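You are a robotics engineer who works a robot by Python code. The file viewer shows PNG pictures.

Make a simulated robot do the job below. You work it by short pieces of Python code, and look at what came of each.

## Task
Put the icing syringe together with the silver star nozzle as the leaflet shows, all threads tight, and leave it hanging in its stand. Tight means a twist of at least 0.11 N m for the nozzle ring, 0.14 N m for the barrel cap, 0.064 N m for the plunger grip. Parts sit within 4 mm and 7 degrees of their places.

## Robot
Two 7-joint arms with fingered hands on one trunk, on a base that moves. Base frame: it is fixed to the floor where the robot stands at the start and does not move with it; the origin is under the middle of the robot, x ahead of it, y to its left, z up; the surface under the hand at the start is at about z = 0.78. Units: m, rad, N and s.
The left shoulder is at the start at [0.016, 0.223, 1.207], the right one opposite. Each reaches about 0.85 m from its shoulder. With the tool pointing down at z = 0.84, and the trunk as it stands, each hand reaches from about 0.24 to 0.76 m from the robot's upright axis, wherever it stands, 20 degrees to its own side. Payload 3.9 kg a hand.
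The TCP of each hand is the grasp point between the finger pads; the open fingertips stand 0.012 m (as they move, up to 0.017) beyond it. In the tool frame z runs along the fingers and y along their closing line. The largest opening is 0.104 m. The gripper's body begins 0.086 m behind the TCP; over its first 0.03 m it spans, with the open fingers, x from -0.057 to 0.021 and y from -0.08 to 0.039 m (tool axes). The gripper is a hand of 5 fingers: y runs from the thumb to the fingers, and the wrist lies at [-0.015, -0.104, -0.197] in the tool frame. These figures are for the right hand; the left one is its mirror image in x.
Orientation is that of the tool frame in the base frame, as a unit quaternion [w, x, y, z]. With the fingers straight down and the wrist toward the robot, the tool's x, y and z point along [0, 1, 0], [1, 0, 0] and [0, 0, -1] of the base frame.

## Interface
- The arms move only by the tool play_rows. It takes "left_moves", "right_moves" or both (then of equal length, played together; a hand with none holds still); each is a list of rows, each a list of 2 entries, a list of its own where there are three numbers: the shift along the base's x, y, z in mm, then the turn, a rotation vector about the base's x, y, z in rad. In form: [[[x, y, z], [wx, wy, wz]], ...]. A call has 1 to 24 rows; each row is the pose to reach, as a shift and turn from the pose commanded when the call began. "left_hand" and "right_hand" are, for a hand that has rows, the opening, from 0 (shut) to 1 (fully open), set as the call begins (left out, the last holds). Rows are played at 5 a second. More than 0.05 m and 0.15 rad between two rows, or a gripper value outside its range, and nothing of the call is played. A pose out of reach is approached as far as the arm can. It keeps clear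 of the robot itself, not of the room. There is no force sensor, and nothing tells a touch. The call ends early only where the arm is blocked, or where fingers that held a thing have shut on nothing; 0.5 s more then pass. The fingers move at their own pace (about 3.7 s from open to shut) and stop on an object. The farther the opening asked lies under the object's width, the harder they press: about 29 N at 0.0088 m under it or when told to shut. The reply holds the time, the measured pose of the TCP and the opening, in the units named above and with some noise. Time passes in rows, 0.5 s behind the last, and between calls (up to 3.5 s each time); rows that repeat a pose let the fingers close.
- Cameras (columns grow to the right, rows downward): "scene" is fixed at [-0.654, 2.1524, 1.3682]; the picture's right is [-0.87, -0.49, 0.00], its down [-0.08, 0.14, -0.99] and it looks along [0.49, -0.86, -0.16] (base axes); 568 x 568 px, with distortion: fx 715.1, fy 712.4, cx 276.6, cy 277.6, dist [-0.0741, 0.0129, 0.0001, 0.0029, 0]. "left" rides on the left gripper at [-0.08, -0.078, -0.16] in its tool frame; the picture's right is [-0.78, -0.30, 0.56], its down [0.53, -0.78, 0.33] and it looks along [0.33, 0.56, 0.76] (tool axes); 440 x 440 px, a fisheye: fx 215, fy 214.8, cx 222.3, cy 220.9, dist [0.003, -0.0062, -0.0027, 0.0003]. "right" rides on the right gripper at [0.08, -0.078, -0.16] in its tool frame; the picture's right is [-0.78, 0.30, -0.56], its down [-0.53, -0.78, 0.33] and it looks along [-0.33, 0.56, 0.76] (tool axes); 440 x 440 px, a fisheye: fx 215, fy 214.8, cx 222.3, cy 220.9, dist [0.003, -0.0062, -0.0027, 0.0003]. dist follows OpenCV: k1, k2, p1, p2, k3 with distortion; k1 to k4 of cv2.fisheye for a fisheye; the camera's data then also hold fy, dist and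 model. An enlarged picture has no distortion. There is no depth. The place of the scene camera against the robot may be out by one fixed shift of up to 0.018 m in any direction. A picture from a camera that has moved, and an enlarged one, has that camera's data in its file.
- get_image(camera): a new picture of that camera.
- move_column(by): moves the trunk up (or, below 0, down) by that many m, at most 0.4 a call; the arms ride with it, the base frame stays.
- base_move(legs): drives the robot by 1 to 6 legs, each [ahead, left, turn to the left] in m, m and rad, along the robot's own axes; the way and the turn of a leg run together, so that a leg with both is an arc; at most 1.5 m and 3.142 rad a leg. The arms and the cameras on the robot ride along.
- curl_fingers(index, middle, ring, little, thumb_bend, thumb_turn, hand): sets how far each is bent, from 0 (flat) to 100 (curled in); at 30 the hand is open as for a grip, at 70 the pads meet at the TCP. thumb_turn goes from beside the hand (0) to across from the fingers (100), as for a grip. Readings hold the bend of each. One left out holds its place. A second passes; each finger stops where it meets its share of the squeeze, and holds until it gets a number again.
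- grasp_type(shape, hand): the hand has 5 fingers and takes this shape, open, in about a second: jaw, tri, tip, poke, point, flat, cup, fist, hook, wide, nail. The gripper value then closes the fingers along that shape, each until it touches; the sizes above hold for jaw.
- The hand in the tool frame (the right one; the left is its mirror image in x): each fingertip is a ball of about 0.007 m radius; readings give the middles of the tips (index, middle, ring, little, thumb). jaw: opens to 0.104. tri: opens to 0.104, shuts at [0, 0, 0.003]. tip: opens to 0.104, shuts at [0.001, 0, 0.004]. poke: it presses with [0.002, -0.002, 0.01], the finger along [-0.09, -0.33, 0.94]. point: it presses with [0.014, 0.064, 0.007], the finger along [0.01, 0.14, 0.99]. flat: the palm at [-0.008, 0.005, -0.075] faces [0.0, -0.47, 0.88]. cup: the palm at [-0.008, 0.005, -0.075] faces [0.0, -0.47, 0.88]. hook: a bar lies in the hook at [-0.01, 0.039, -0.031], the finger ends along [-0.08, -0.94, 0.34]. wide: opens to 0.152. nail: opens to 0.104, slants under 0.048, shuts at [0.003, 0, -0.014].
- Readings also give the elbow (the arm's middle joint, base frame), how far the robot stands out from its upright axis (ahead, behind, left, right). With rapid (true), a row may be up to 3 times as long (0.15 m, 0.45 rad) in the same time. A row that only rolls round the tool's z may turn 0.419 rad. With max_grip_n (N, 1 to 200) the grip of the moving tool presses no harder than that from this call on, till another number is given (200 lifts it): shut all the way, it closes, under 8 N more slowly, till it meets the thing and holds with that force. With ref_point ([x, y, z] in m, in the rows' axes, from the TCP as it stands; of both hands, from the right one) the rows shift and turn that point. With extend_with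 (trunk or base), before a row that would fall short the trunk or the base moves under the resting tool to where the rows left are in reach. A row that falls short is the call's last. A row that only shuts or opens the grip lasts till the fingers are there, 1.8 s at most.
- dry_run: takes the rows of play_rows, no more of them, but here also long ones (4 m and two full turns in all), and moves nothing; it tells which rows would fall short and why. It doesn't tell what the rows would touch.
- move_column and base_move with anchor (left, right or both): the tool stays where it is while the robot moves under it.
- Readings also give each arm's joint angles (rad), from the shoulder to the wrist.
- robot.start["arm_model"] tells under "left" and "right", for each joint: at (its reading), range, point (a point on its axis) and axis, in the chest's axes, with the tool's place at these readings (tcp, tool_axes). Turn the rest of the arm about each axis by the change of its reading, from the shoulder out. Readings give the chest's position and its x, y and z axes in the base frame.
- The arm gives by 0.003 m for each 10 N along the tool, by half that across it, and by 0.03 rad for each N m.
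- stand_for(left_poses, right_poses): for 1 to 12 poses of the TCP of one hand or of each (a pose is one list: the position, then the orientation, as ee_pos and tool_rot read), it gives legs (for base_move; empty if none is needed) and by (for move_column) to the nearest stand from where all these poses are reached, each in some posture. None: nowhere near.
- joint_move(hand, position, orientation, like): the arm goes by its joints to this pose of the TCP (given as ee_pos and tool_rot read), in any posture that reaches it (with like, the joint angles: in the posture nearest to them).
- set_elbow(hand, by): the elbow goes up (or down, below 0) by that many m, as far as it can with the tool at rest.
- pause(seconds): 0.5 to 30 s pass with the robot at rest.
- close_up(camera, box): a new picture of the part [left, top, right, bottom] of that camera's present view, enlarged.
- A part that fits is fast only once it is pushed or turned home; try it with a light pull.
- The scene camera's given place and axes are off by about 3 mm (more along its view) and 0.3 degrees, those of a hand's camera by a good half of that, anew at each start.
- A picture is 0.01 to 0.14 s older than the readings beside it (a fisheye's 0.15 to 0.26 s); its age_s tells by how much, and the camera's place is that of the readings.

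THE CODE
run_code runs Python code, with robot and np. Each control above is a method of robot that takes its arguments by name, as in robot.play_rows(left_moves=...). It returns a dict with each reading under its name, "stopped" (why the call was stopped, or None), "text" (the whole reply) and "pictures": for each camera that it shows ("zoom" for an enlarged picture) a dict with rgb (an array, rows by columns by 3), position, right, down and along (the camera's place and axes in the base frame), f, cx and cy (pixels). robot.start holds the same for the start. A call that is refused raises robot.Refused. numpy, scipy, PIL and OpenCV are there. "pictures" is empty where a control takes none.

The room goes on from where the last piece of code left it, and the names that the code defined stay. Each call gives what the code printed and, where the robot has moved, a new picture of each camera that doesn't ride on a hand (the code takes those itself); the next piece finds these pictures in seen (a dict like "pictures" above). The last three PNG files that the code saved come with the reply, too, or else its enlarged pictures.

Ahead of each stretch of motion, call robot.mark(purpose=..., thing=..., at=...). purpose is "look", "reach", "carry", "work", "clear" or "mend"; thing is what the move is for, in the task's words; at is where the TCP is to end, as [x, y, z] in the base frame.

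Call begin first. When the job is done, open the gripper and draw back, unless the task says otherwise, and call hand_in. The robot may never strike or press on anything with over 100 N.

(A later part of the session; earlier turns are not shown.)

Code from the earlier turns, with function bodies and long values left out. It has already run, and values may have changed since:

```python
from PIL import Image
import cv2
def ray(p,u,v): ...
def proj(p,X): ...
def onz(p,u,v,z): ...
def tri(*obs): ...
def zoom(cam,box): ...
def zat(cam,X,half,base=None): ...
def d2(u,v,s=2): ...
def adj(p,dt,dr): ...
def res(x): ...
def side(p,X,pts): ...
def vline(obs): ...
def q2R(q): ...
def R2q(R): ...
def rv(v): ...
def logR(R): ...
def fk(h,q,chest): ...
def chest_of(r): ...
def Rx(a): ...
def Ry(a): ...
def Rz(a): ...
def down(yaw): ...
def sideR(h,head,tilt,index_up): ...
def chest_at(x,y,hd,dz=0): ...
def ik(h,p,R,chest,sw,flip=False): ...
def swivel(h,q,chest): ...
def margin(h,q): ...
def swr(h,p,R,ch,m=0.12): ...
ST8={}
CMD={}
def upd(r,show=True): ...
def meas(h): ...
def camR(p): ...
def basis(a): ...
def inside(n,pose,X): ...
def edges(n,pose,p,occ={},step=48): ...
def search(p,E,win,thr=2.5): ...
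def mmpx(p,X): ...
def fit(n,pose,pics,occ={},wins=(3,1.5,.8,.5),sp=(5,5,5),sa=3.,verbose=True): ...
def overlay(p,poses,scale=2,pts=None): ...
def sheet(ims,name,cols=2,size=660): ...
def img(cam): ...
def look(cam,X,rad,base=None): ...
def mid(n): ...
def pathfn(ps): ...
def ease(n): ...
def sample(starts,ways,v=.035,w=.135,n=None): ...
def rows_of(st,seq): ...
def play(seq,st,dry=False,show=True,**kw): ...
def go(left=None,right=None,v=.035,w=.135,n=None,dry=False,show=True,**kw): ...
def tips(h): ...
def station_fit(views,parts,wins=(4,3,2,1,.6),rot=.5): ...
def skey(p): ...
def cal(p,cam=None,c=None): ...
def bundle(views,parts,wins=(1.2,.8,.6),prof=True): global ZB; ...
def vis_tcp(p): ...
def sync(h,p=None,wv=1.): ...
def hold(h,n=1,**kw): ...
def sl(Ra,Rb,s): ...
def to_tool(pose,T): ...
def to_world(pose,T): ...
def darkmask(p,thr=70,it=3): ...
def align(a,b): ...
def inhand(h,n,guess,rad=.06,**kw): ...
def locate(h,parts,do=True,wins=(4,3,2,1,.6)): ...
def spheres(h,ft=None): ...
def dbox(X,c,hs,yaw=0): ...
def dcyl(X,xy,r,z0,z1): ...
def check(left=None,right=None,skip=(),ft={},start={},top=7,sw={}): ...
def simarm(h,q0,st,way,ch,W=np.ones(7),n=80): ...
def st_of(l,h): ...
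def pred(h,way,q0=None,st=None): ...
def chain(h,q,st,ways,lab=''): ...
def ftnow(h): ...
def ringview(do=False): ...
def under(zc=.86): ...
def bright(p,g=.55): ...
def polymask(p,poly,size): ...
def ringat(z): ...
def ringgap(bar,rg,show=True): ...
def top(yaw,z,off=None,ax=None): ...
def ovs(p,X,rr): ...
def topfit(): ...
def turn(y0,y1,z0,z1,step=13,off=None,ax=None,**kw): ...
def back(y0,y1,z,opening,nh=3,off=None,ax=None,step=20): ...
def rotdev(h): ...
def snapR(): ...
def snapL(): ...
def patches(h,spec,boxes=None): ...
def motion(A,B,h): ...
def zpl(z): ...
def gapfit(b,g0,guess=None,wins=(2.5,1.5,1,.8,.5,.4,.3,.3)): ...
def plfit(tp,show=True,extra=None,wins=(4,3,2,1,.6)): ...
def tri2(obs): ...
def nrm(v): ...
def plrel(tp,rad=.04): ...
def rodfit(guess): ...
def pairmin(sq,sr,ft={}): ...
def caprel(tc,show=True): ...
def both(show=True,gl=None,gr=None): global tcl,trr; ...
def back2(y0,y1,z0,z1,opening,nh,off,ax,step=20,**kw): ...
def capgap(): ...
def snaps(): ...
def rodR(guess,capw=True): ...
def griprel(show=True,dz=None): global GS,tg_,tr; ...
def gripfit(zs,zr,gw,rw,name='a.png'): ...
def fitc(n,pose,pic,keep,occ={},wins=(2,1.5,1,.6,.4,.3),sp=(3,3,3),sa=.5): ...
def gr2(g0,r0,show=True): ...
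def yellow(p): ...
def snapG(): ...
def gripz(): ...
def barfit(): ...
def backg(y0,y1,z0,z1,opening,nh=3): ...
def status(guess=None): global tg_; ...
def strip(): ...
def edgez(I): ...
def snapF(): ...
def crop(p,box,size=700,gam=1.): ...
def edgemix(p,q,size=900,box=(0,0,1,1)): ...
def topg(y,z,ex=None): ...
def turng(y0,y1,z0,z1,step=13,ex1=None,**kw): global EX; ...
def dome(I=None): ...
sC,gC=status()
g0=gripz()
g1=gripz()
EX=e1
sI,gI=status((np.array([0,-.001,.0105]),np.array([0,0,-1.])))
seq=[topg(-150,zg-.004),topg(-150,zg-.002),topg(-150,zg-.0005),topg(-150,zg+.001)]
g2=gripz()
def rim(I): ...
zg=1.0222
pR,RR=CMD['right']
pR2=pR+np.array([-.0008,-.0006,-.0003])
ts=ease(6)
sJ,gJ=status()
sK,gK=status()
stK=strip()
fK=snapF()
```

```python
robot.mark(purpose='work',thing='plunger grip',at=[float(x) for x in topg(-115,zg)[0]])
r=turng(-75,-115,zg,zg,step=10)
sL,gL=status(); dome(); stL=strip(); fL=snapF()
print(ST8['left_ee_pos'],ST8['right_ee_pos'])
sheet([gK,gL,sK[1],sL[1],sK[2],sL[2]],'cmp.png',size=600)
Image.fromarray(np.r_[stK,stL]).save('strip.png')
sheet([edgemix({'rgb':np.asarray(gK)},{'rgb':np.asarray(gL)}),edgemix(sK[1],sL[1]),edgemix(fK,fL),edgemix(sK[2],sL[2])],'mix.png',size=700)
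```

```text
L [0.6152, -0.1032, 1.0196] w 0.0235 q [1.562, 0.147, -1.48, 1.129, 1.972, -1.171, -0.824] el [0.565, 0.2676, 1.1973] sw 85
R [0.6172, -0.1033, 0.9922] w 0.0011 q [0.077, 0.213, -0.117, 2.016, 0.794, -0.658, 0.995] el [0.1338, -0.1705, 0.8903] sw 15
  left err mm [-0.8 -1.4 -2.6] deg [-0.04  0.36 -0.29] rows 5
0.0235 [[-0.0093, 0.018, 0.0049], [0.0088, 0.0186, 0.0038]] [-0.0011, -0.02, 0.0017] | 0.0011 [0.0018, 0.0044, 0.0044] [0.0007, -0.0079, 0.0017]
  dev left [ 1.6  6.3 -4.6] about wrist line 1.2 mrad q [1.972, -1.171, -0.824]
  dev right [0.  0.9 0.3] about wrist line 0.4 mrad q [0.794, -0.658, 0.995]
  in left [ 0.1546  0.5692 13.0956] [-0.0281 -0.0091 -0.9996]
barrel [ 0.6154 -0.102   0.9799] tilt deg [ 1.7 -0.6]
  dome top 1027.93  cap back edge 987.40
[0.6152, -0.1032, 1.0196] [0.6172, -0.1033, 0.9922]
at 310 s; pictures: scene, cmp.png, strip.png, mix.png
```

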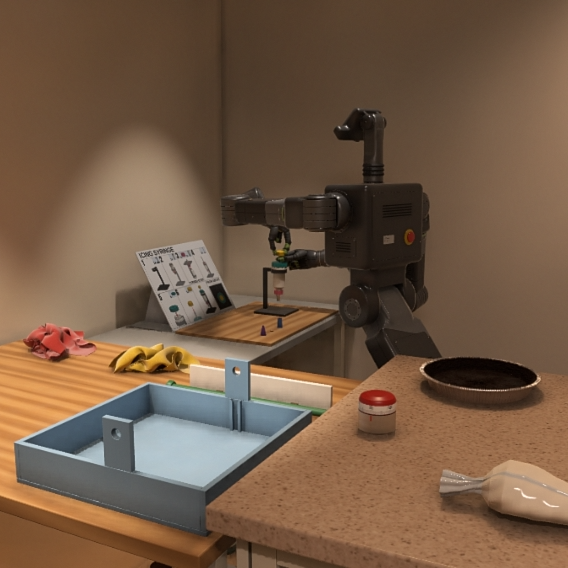

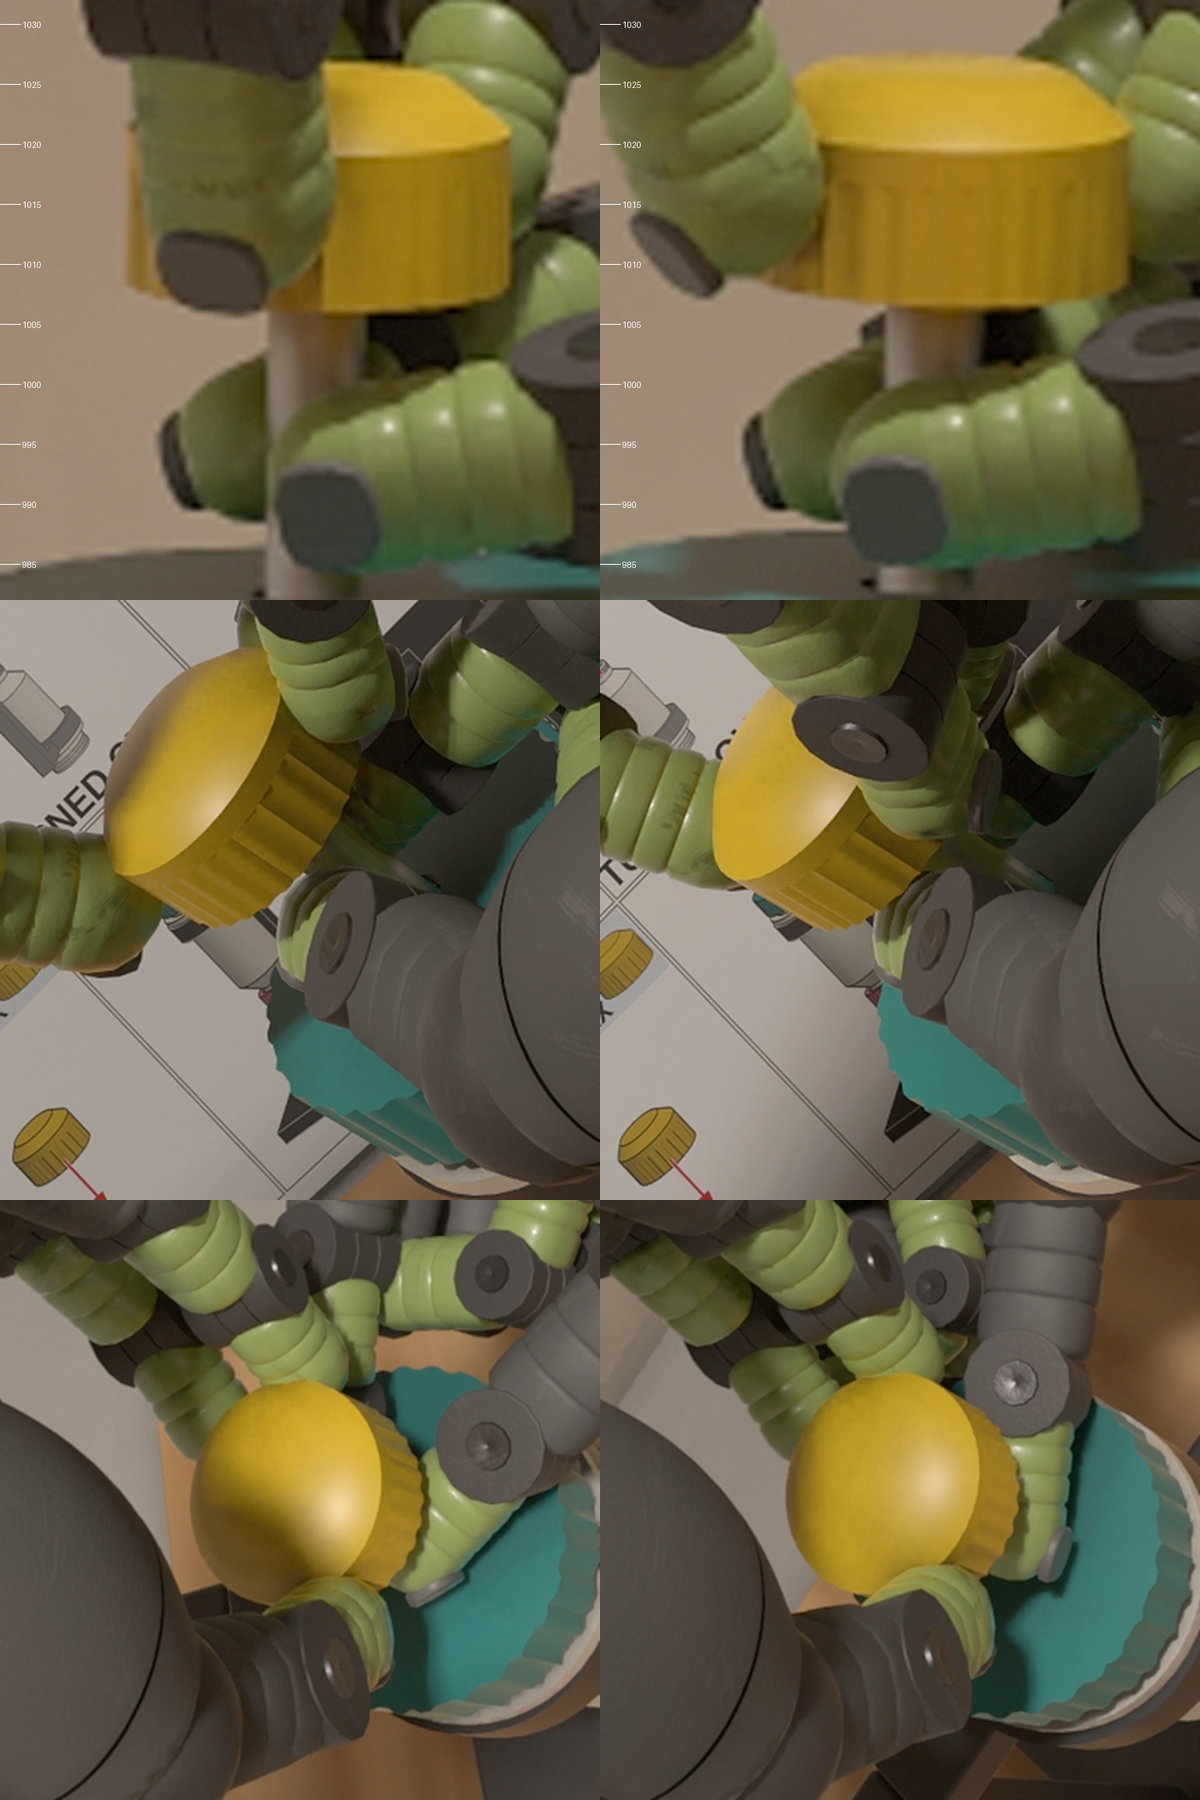

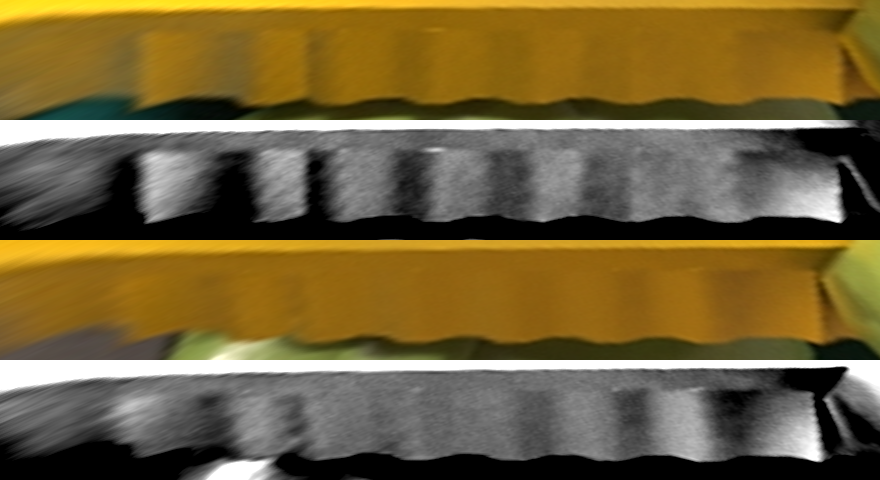

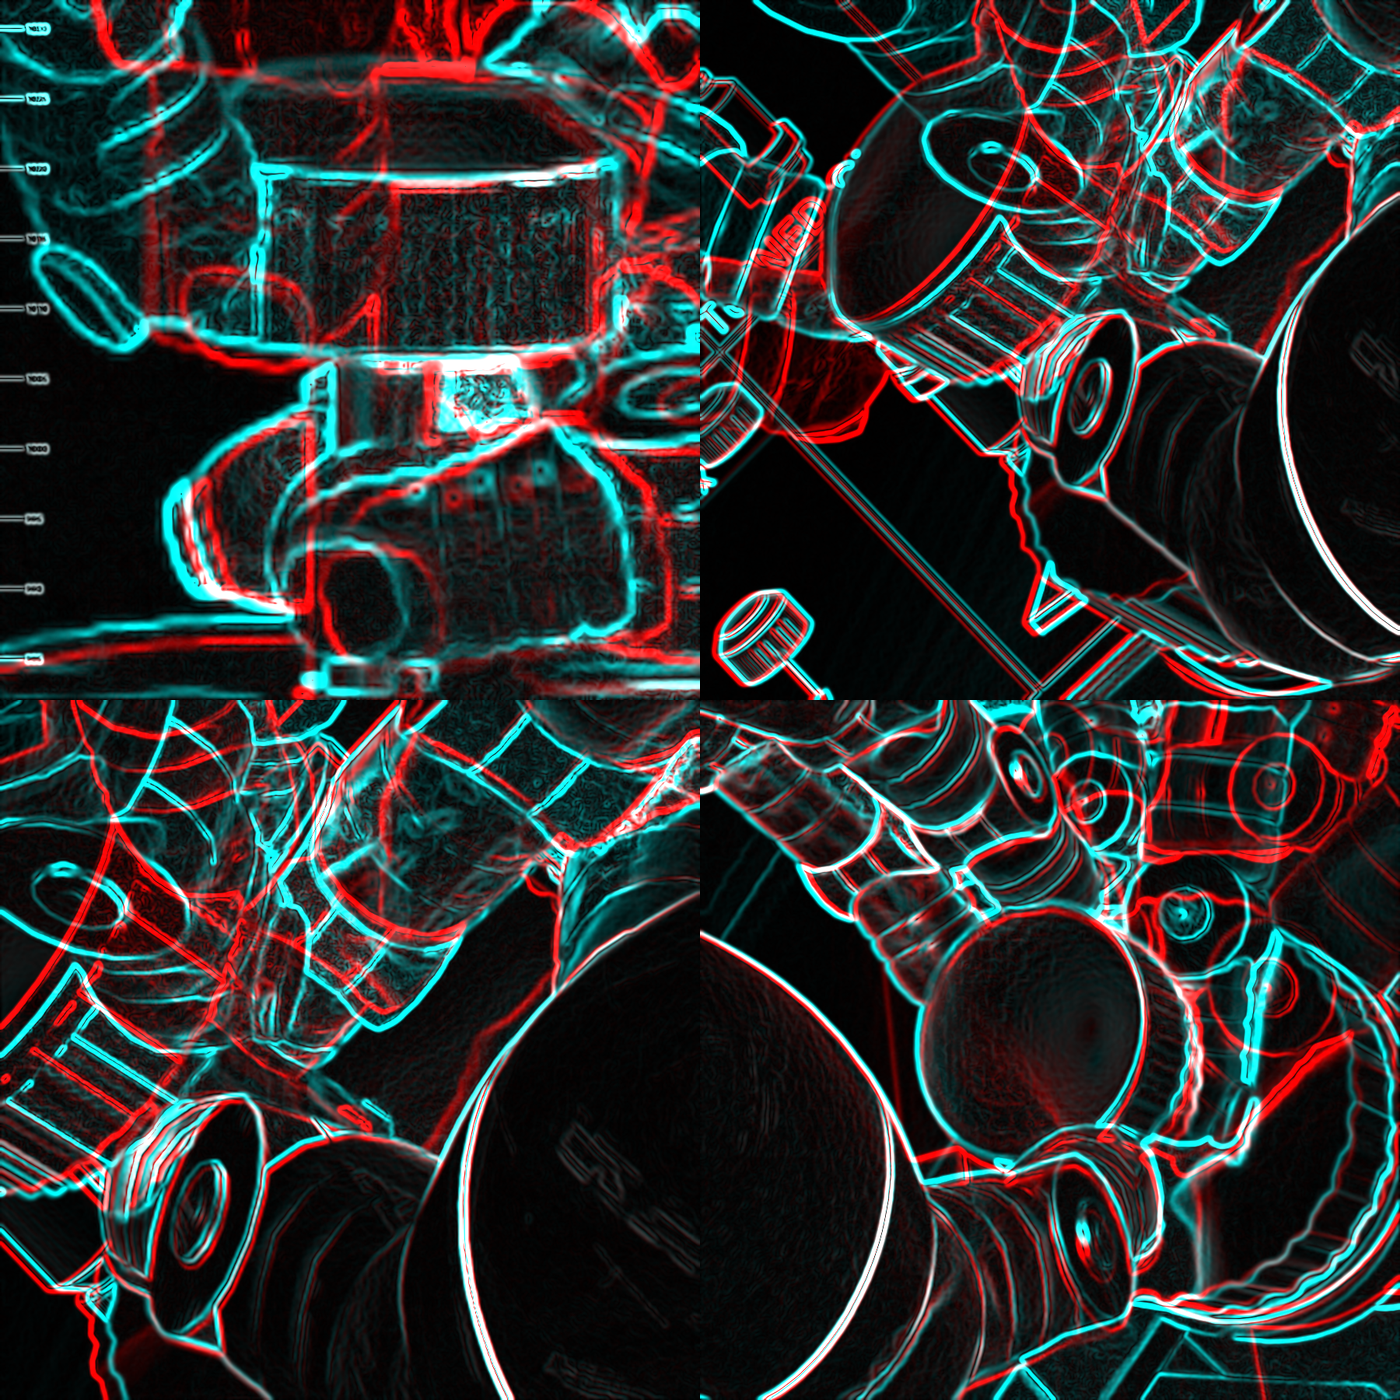

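```python
robot.mark(purpose='work',thing='plunger grip',at=[float(x) for x in topg(-150,zg-.009)[0]])
e1=EX+np.array([.001,.001]+[0]*(len(EX)-2))
seq=[topg(-115,zg,EX),topg(-115,zg-.0005,(EX+e1)/2),topg(-115,zg-.002,e1),topg(-115,zg-.005,e1),topg(-116,zg-.007,e1)]
EX=e1
r=play({'left':seq},{'left':CMD['left']},left_hand=0,max_grip_n=200)
sM,gM=status((np.array([0,-.001,.0115]),np.array([0,0,-1.]))); dome(); stM=strip()
print(ST8['left_ee_pos'],ST8['right_ee_pos'])
sheet([gL,gM,sL[1],sM[1],sL[2],sM[2]],'cmp.png',size=600)
Image.fromarray(np.r_[stK,stL,stM]).save('strip.png')
```

```text
L [0.6158, -0.1023, 1.0186] w 0.0207 q [1.553, 0.147, -1.473, 1.124, 1.972, -1.173, -0.845] el [0.5621, 0.2676, 1.1966] sw 85
R [0.6161, -0.1038, 0.991] w 0.0012 q [0.079, 0.213, -0.117, 2.011, 0.796, -0.656, 0.993] el [0.1336, -0.1687, 0.889] sw 15
  left err mm [-1.2 -1.5  3.4] deg [-0.53  0.24 -0.02] rows 5
0.0207 [[-0.0081, 0.0178, 0.0047], [0.0088, 0.0186, 0.0038]] [-0.0001, -0.0192, 0.0017] | 0.0012 [0.0018, 0.0044, 0.0044] [0.0007, -0.0079, 0.0017]
  dev left [-7.3  5.2 -1.5] about wrist line 1.3 mrad q [1.972, -1.173, -0.845]
  dev right [-0.6  1.6 -0.1] about wrist line 0.1 mrad q [0.796, -0.656, 0.993]
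  in left [ 0.8694  0.3312 11.1259] [-0.0117  0.0028 -0.9999]
barrel [ 0.616  -0.1029  0.979 ] tilt deg [ 0.4 -0.3]
  dome top 1026.78  cap back edge 985.87
[0.6158, -0.1023, 1.0186] [0.6161, -0.1038, 0.991]
at 312 s; pictures: scene, cmp.png, strip.png
```

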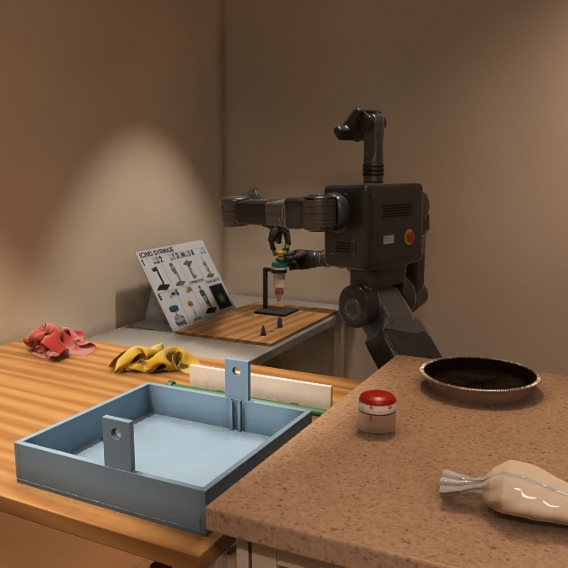

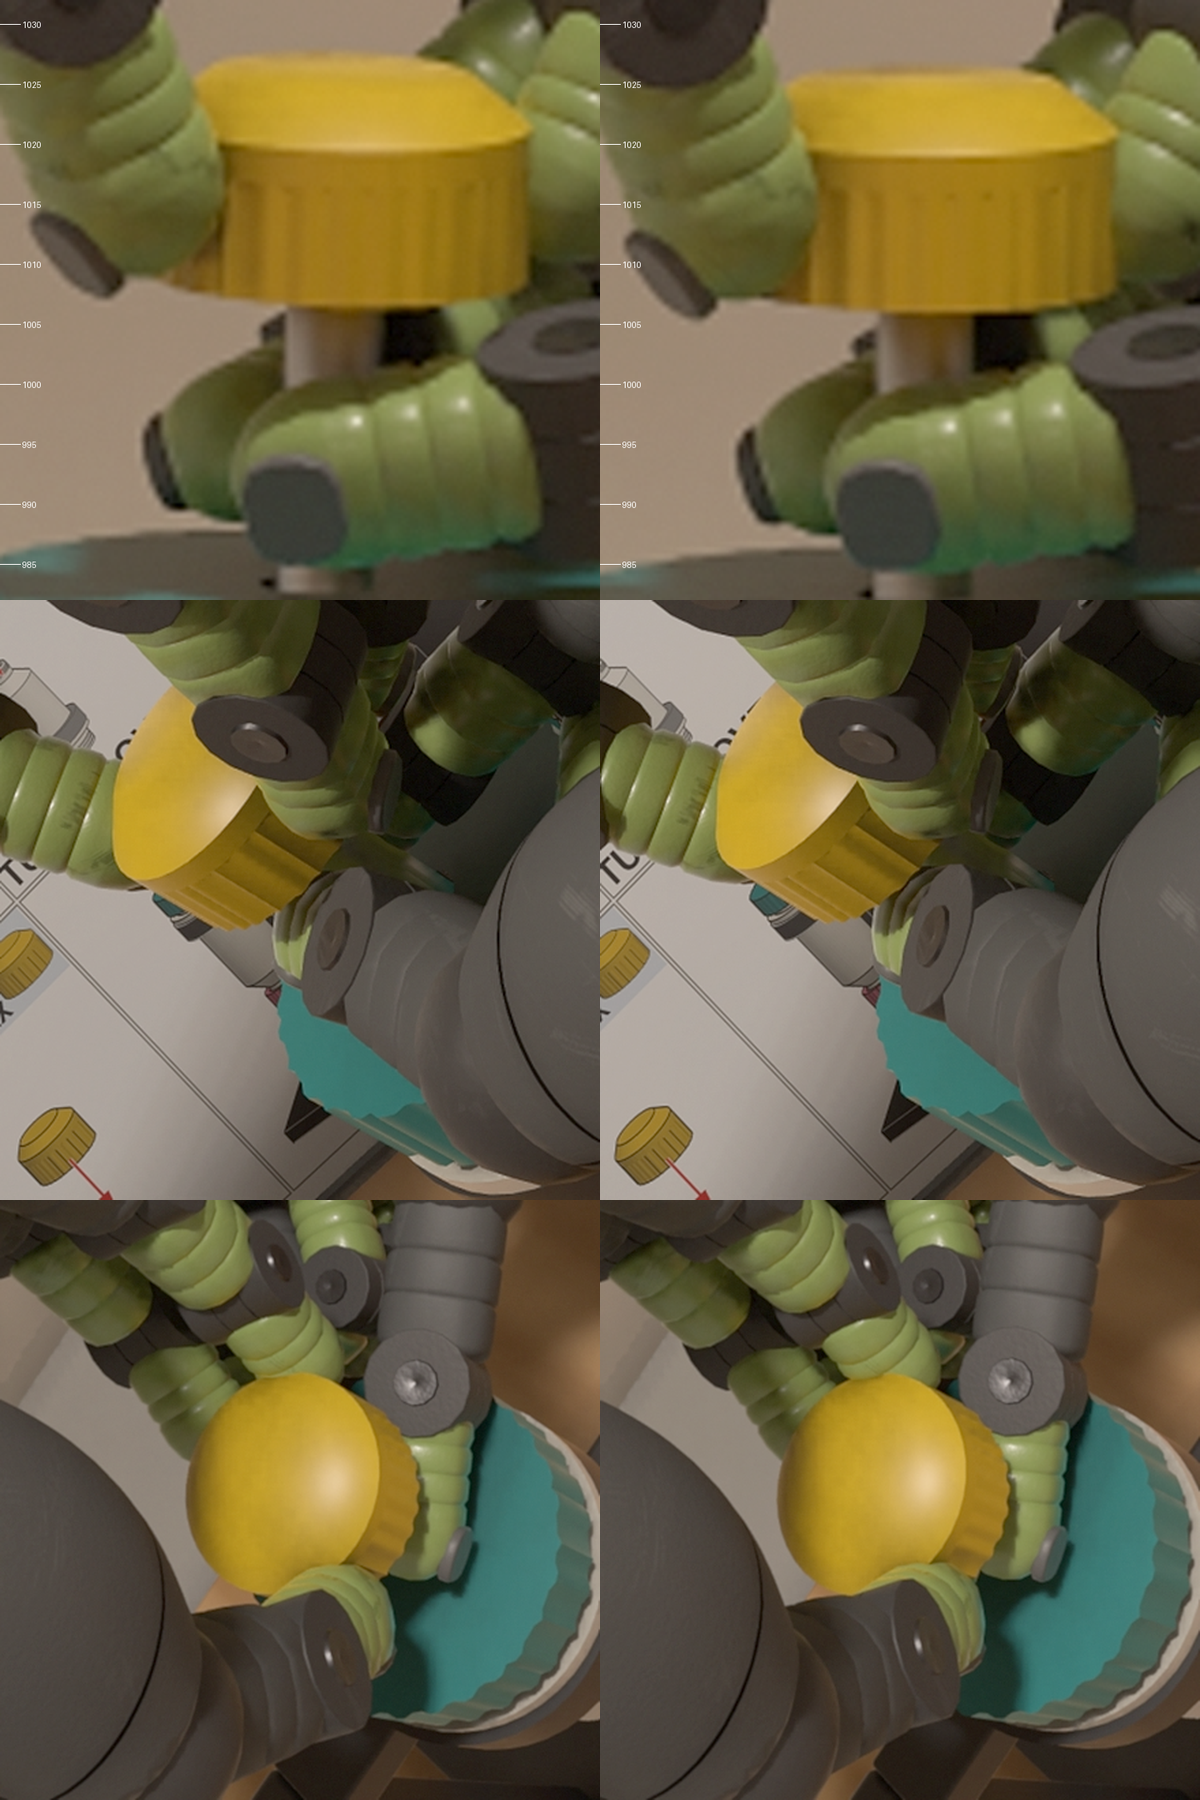

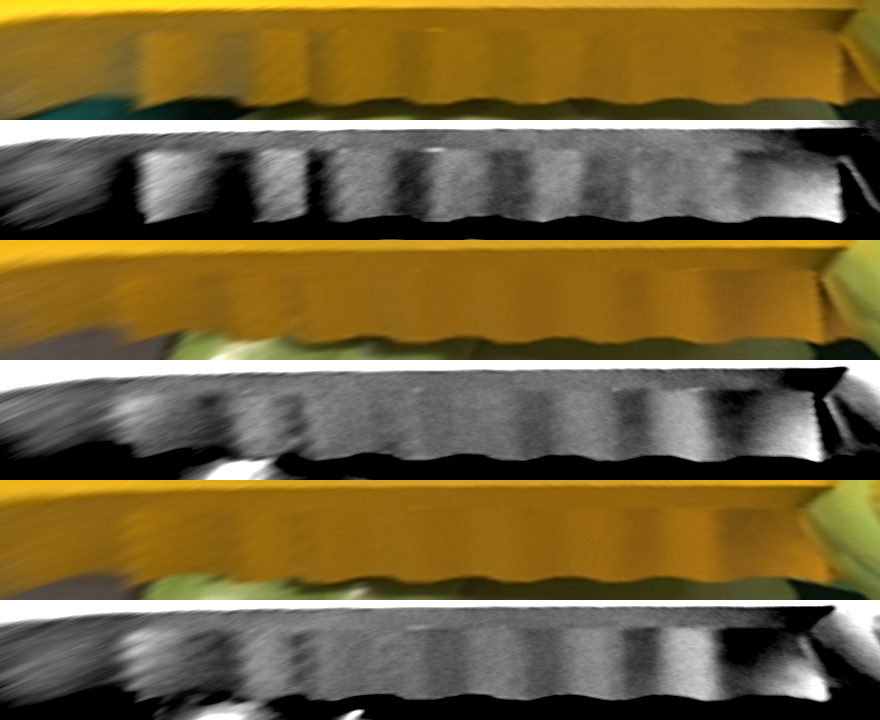

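```python
r=turng(-116,-146,zg-.007,zg-.007,step=8)
sN,gN=status((np.array([0,-.001,.0115]),np.array([0,0,-1.]))); dome(); stN=strip()
print(ST8['left_ee_pos'],ST8['right_ee_pos'])
wN=img('left'); qN=list(ST8['left_joint angles'])
sheet([gM,gN,sM[1],sN[1],sM[2],sN[2]],'cmp.png',size=600)
Image.fromarray(np.r_[stK,stM,stN]).save('strip.png')
sheet([wN,edgemix(sM[2],sN[2])],'wide.png',size=800)
```

```text
L [0.6156, -0.1027, 1.0185] w 0.0208 q [1.545, -0.096, -1.389, 0.653, 2.054, -1.602, -1.491] el [0.5396, 0.1922, 1.1938] sw 80
R [0.6181, -0.1021, 0.9914] w 0.0017 q [0.079, 0.209, -0.119, 2.011, 0.791, -0.658, 0.993] el [0.133, -0.1709, 0.8896] sw 15
  left err mm [-1.5 -2.2  3.3] deg [-0.49  0.78 -0.31] rows 5
0.0208 [[-0.0081, 0.0178, 0.0047], [0.0088, 0.0186, 0.0038]] [0.0011, -0.0189, 0.0021] | 0.0017 [0.0021, 0.0037, 0.0026] [0.0006, -0.0068, 0.0014]
  dev left [-7.5 11.2 -4.7] about wrist line 5.0 mrad q [2.054, -1.602, -1.491]
  dev right [-1.4  2.8 -1.3] about wrist line -0.1 mrad q [0.791, -0.658, 0.993]
  in left [ 1.5668  0.562  11.0565] [-0.0023  0.0052 -1.    ]
barrel [ 0.6157 -0.1031  0.979 ] tilt deg [ 0.4 -0.2]
  dome top 1026.79  cap back edge 985.86
[0.6156, -0.1027, 1.0185] [0.6181, -0.1021, 0.9914]
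at 313 s; pictures: scene, cmp.png, strip.png, wide.png
```

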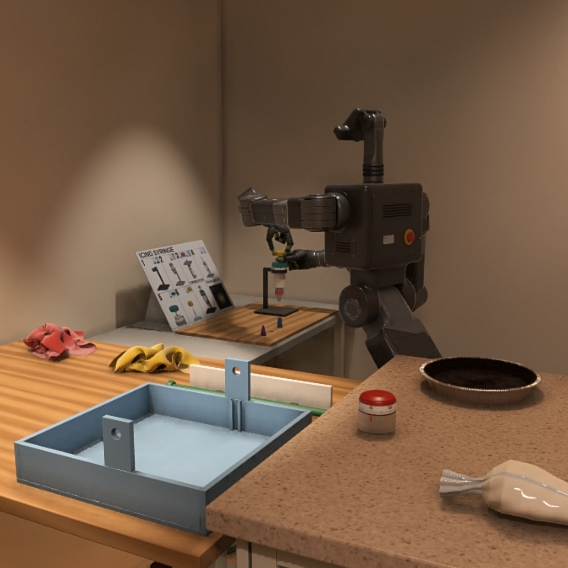

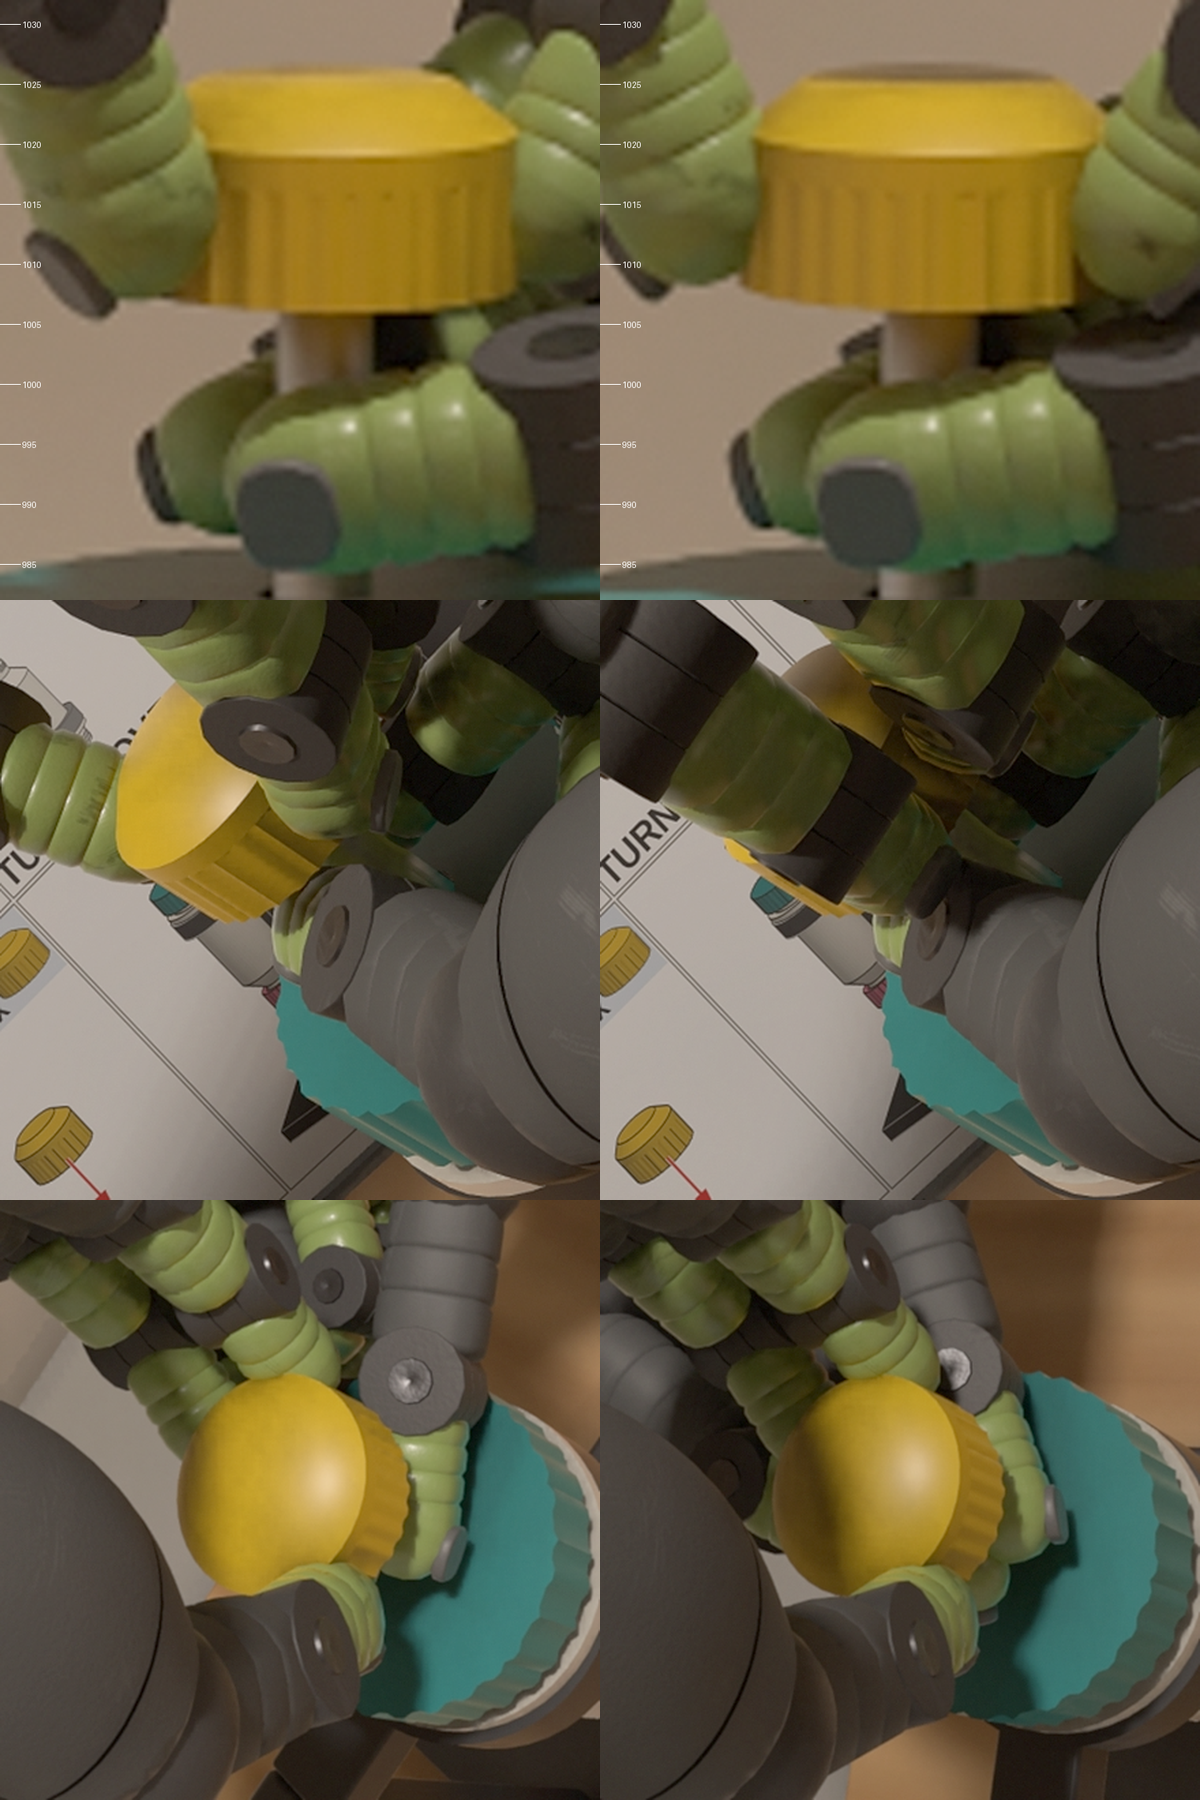

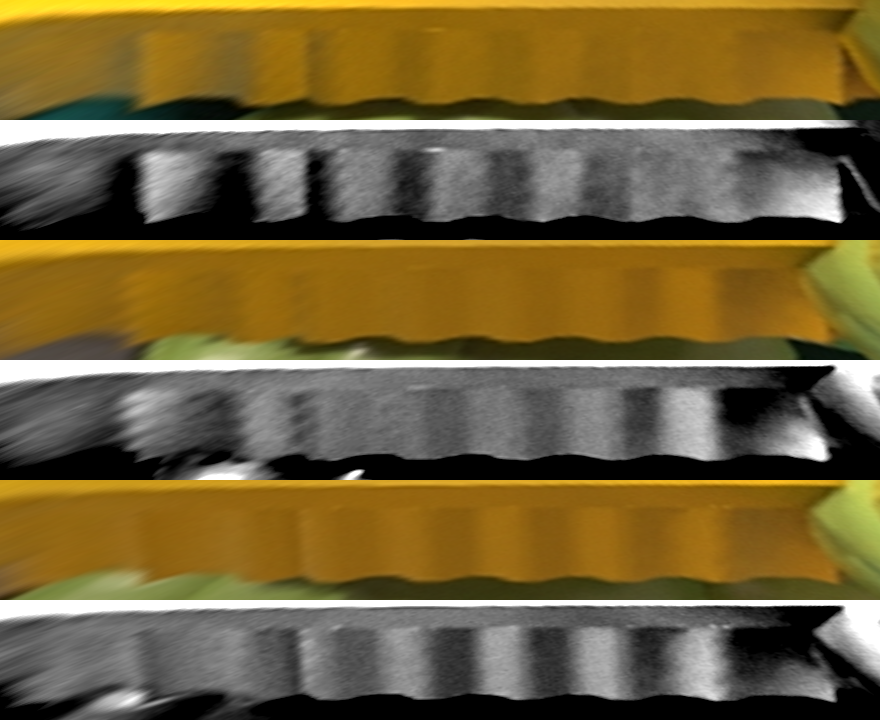

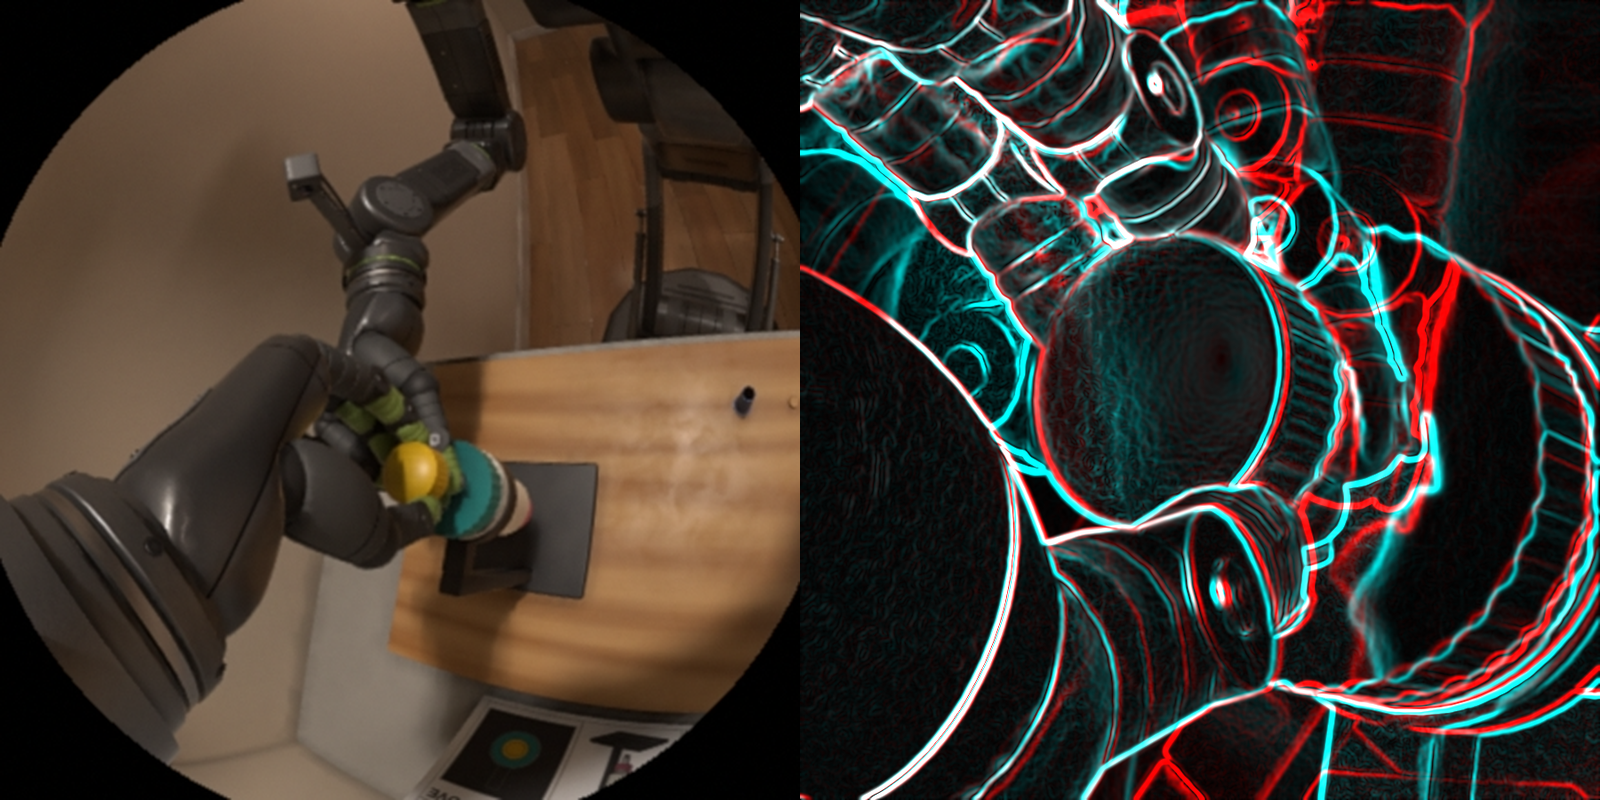

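```python
robot.mark(purpose='clear',thing='plunger rod',at=[float(x) for x in CMD['right'][0]])
r=hold('right',4,right_hand=.36)
sO,gO=status((np.array([0,-.001,.0115]),np.array([0,0,-1.]))); dome(); stO=strip(); wO=img('left')
print(ST8['left_ee_pos'],ST8['right_ee_pos'],np.array(ST8['left_joint angles'])-qN)
Image.fromarray(np.r_[stK,stN,stO]).save('strip.png')
sheet([gO,sO[2],edgemix({'rgb':np.asarray(gN)},{'rgb':np.asarray(gO)}),edgemix(sN[2],sO[2])],'cmp.png',size=800)
```

```text
right t 315.0 w 0.0381 [55.0, 93.0, 95.0, 96.0, 55.0, 100.0] [[0.0, 0.026, 0.0042], [-0.0093, -0.0037, -0.0478], [-0.0254, -0.0075, -0.0547], [-0.0359, -0.0076, -0.0615], [0.0003, -0.0277, 0.0027]] [0.614, -0.1065, 0.9922]
0.0204 [[-0.0091, 0.0159, 0.0039], [0.0088, 0.0186, 0.0038]] [0.0033, -0.0187, 0.0015] | 0.0381 [0.0, 0.026, 0.0042] [0.0003, -0.0277, 0.0027]
  dev left [-4.2  8.8 -8.9] about wrist line 7.8 mrad q [2.053, -1.609, -1.496]
  dev right [-1.8 -1.3 -1.5] about wrist line -2.1 mrad q [0.803, -0.656, 0.993]
  in left [ 2.5074 -0.3617 10.9745] [-0.0135  0.0001 -0.9999]
barrel [ 0.616  -0.103   0.9789] tilt deg [ 0.3 -0.2]
  dome top 1026.46  cap back edge 985.81
[0.6151, -0.1027, 1.0177] [0.614, -0.1065, 0.9922] [-0.002  0.     0.    -0.005 -0.001 -0.007 -0.005]
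at 315 s; pictures: scene, strip.png, cmp.png
```

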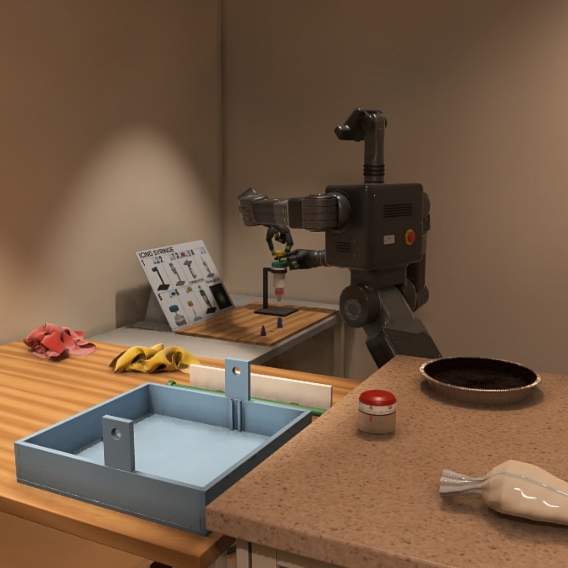

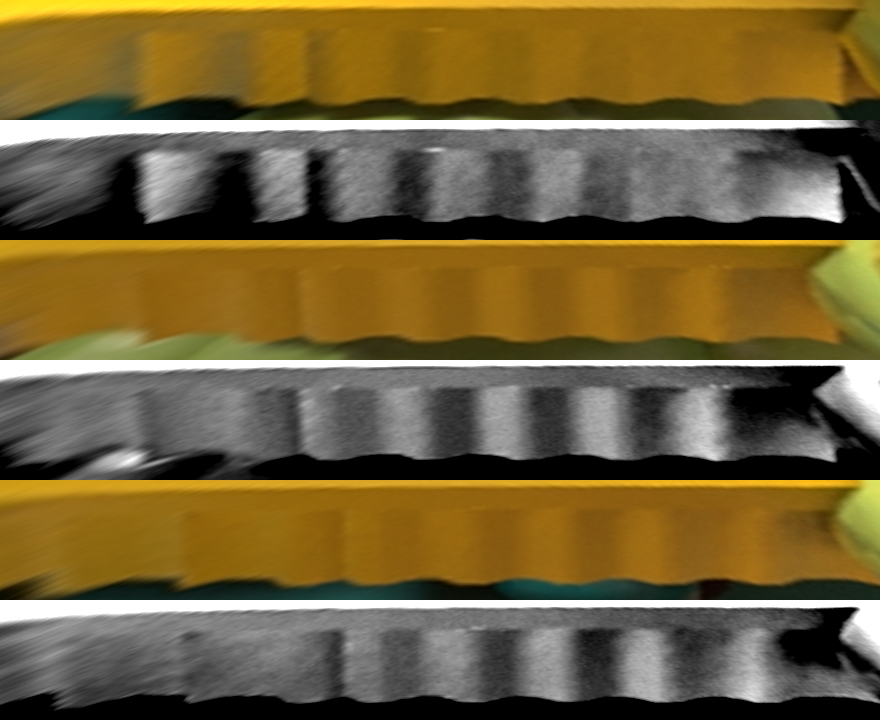

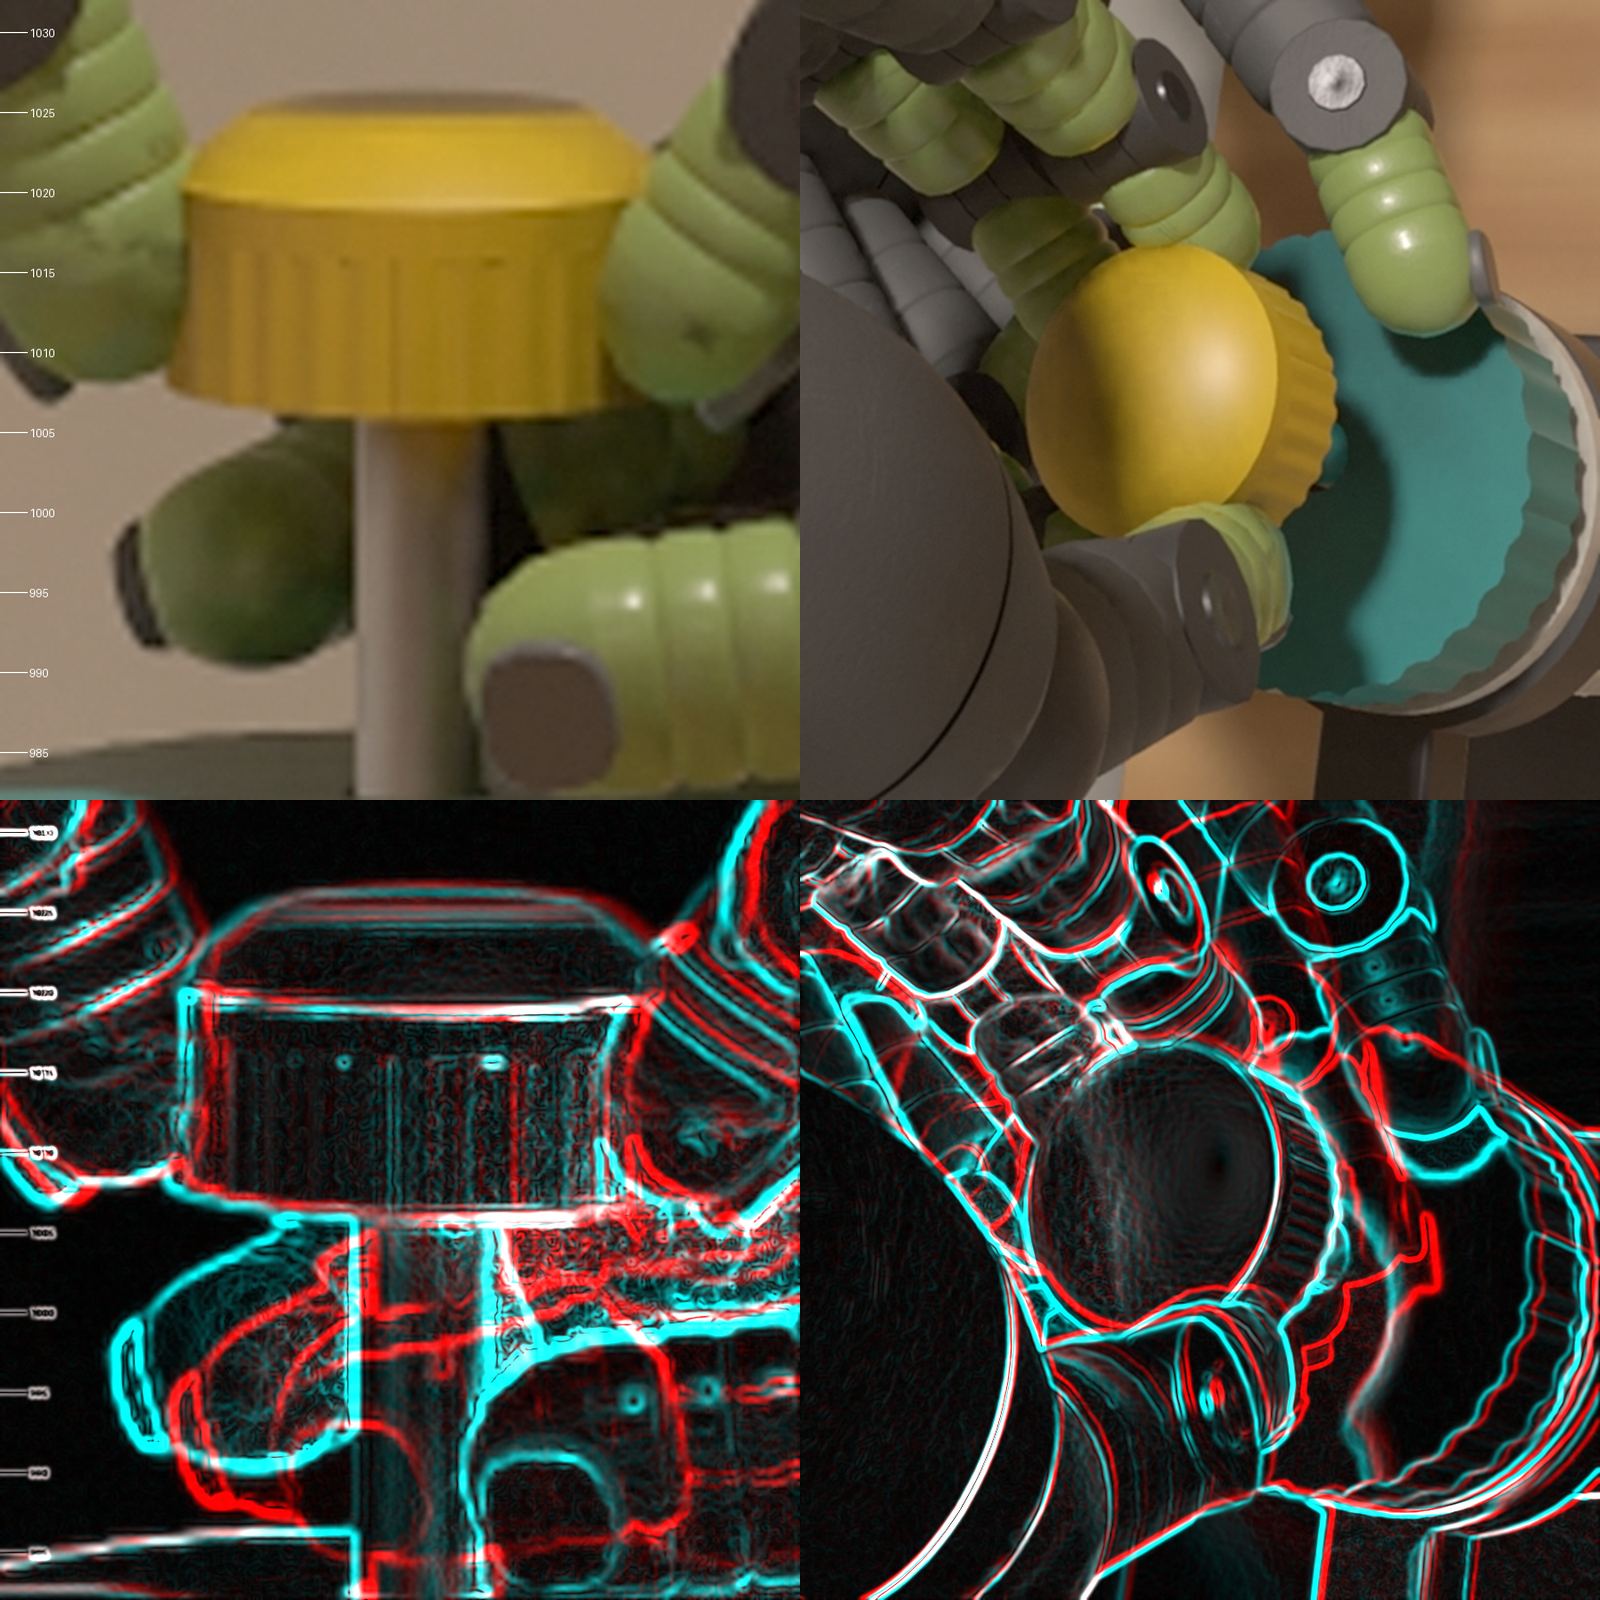

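```python
pL,RL=CMD['left']; pR,RR=CMD['right']; hd=np.array([np.cos(np.deg2rad(52)),np.sin(np.deg2rad(52)),0])
Lrel=[topg(-146,zg-.005),topg(-146,zg-.003),topg(-146,zg-.001),topg(-146,zg+.001)]
Lup=[]; Rb=[]
N=12
for k,t in enumerate(ease(N)):
    s=np.clip((t-.3)/.7,0,1); s=s*s*(3-2*s)
    p,R=topg(-146+40*s,zg+.001); Lup.append((p+np.array([-.03*s,.09*s,.085*np.sin(min(1,t*1.25)*np.pi/2)]),R))
for t in ease(N+4): Rb.append((pR-hd*.11*t+np.array([0,0,.003*min(1,4*t)]),RR))
SEQ={'left':Lrel+Lup,'right':Rb}
r=play(SEQ,{'left':CMD['left'],'right':CMD['right']},dry=True)
for a,b in zip(SEQ['left'],SEQ['right']): print(a[0],b[0])
```

```text
16 rows: every row is in reach
left fingertips at the last pose, as now bent (base frame): [[0.574, -0.026, 1.101], [0.591, -0.032, 1.101], [0.613, -0.014, 1.17], [0.625, -0.017, 1.175], [0.595, 0.006, 1.104]]
right fingertips at the last pose, as now bent (base frame): [[0.569, -0.206, 0.994], [0.513, -0.229, 0.993], [0.505, -0.234, 0.978], [0.498, -0.24, 0.968], [0.527, -0.174, 0.994]]
[ 0.6171 -0.1005  1.0172] [ 0.6116 -0.1087  0.9929]
[ 0.6171 -0.1005  1.0192] [ 0.6076 -0.1138  0.9936]
[ 0.6171 -0.1005  1.0212] [ 0.603  -0.1198  0.9944]
[ 0.6171 -0.1005  1.0232] [ 0.5983 -0.1257  0.9952]
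[ 0.6171 -0.1005  1.0319] [ 0.5937 -0.1317  0.9954]
[ 0.6171 -0.1005  1.0451] [ 0.589  -0.1376  0.9954]
[ 0.6171 -0.1005  1.0599] [ 0.5843 -0.1436  0.9954]
[ 0.617  -0.1002  1.0735] [ 0.5797 -0.1496  0.9954]
[ 0.6148 -0.0938  1.0853] [ 0.575  -0.1555  0.9954]
[ 0.6104 -0.0809  1.095 ] [ 0.5704 -0.1615  0.9954]
[ 0.6048 -0.064   1.1021] [ 0.5657 -0.1674  0.9954]
[ 0.5987 -0.0459  1.1066] [ 0.5611 -0.1734  0.9954]
[ 0.5931 -0.0293  1.1082] [ 0.5564 -0.1793  0.9954]
[ 0.5889 -0.0168  1.1082] [ 0.5518 -0.1853  0.9954]
[ 0.5872 -0.0117  1.1082] [ 0.5483 -0.1898  0.9954]
[ 0.5869 -0.0109  1.1082] [ 0.5464 -0.1922  0.9954]
at 315 s; pictures: scene
```

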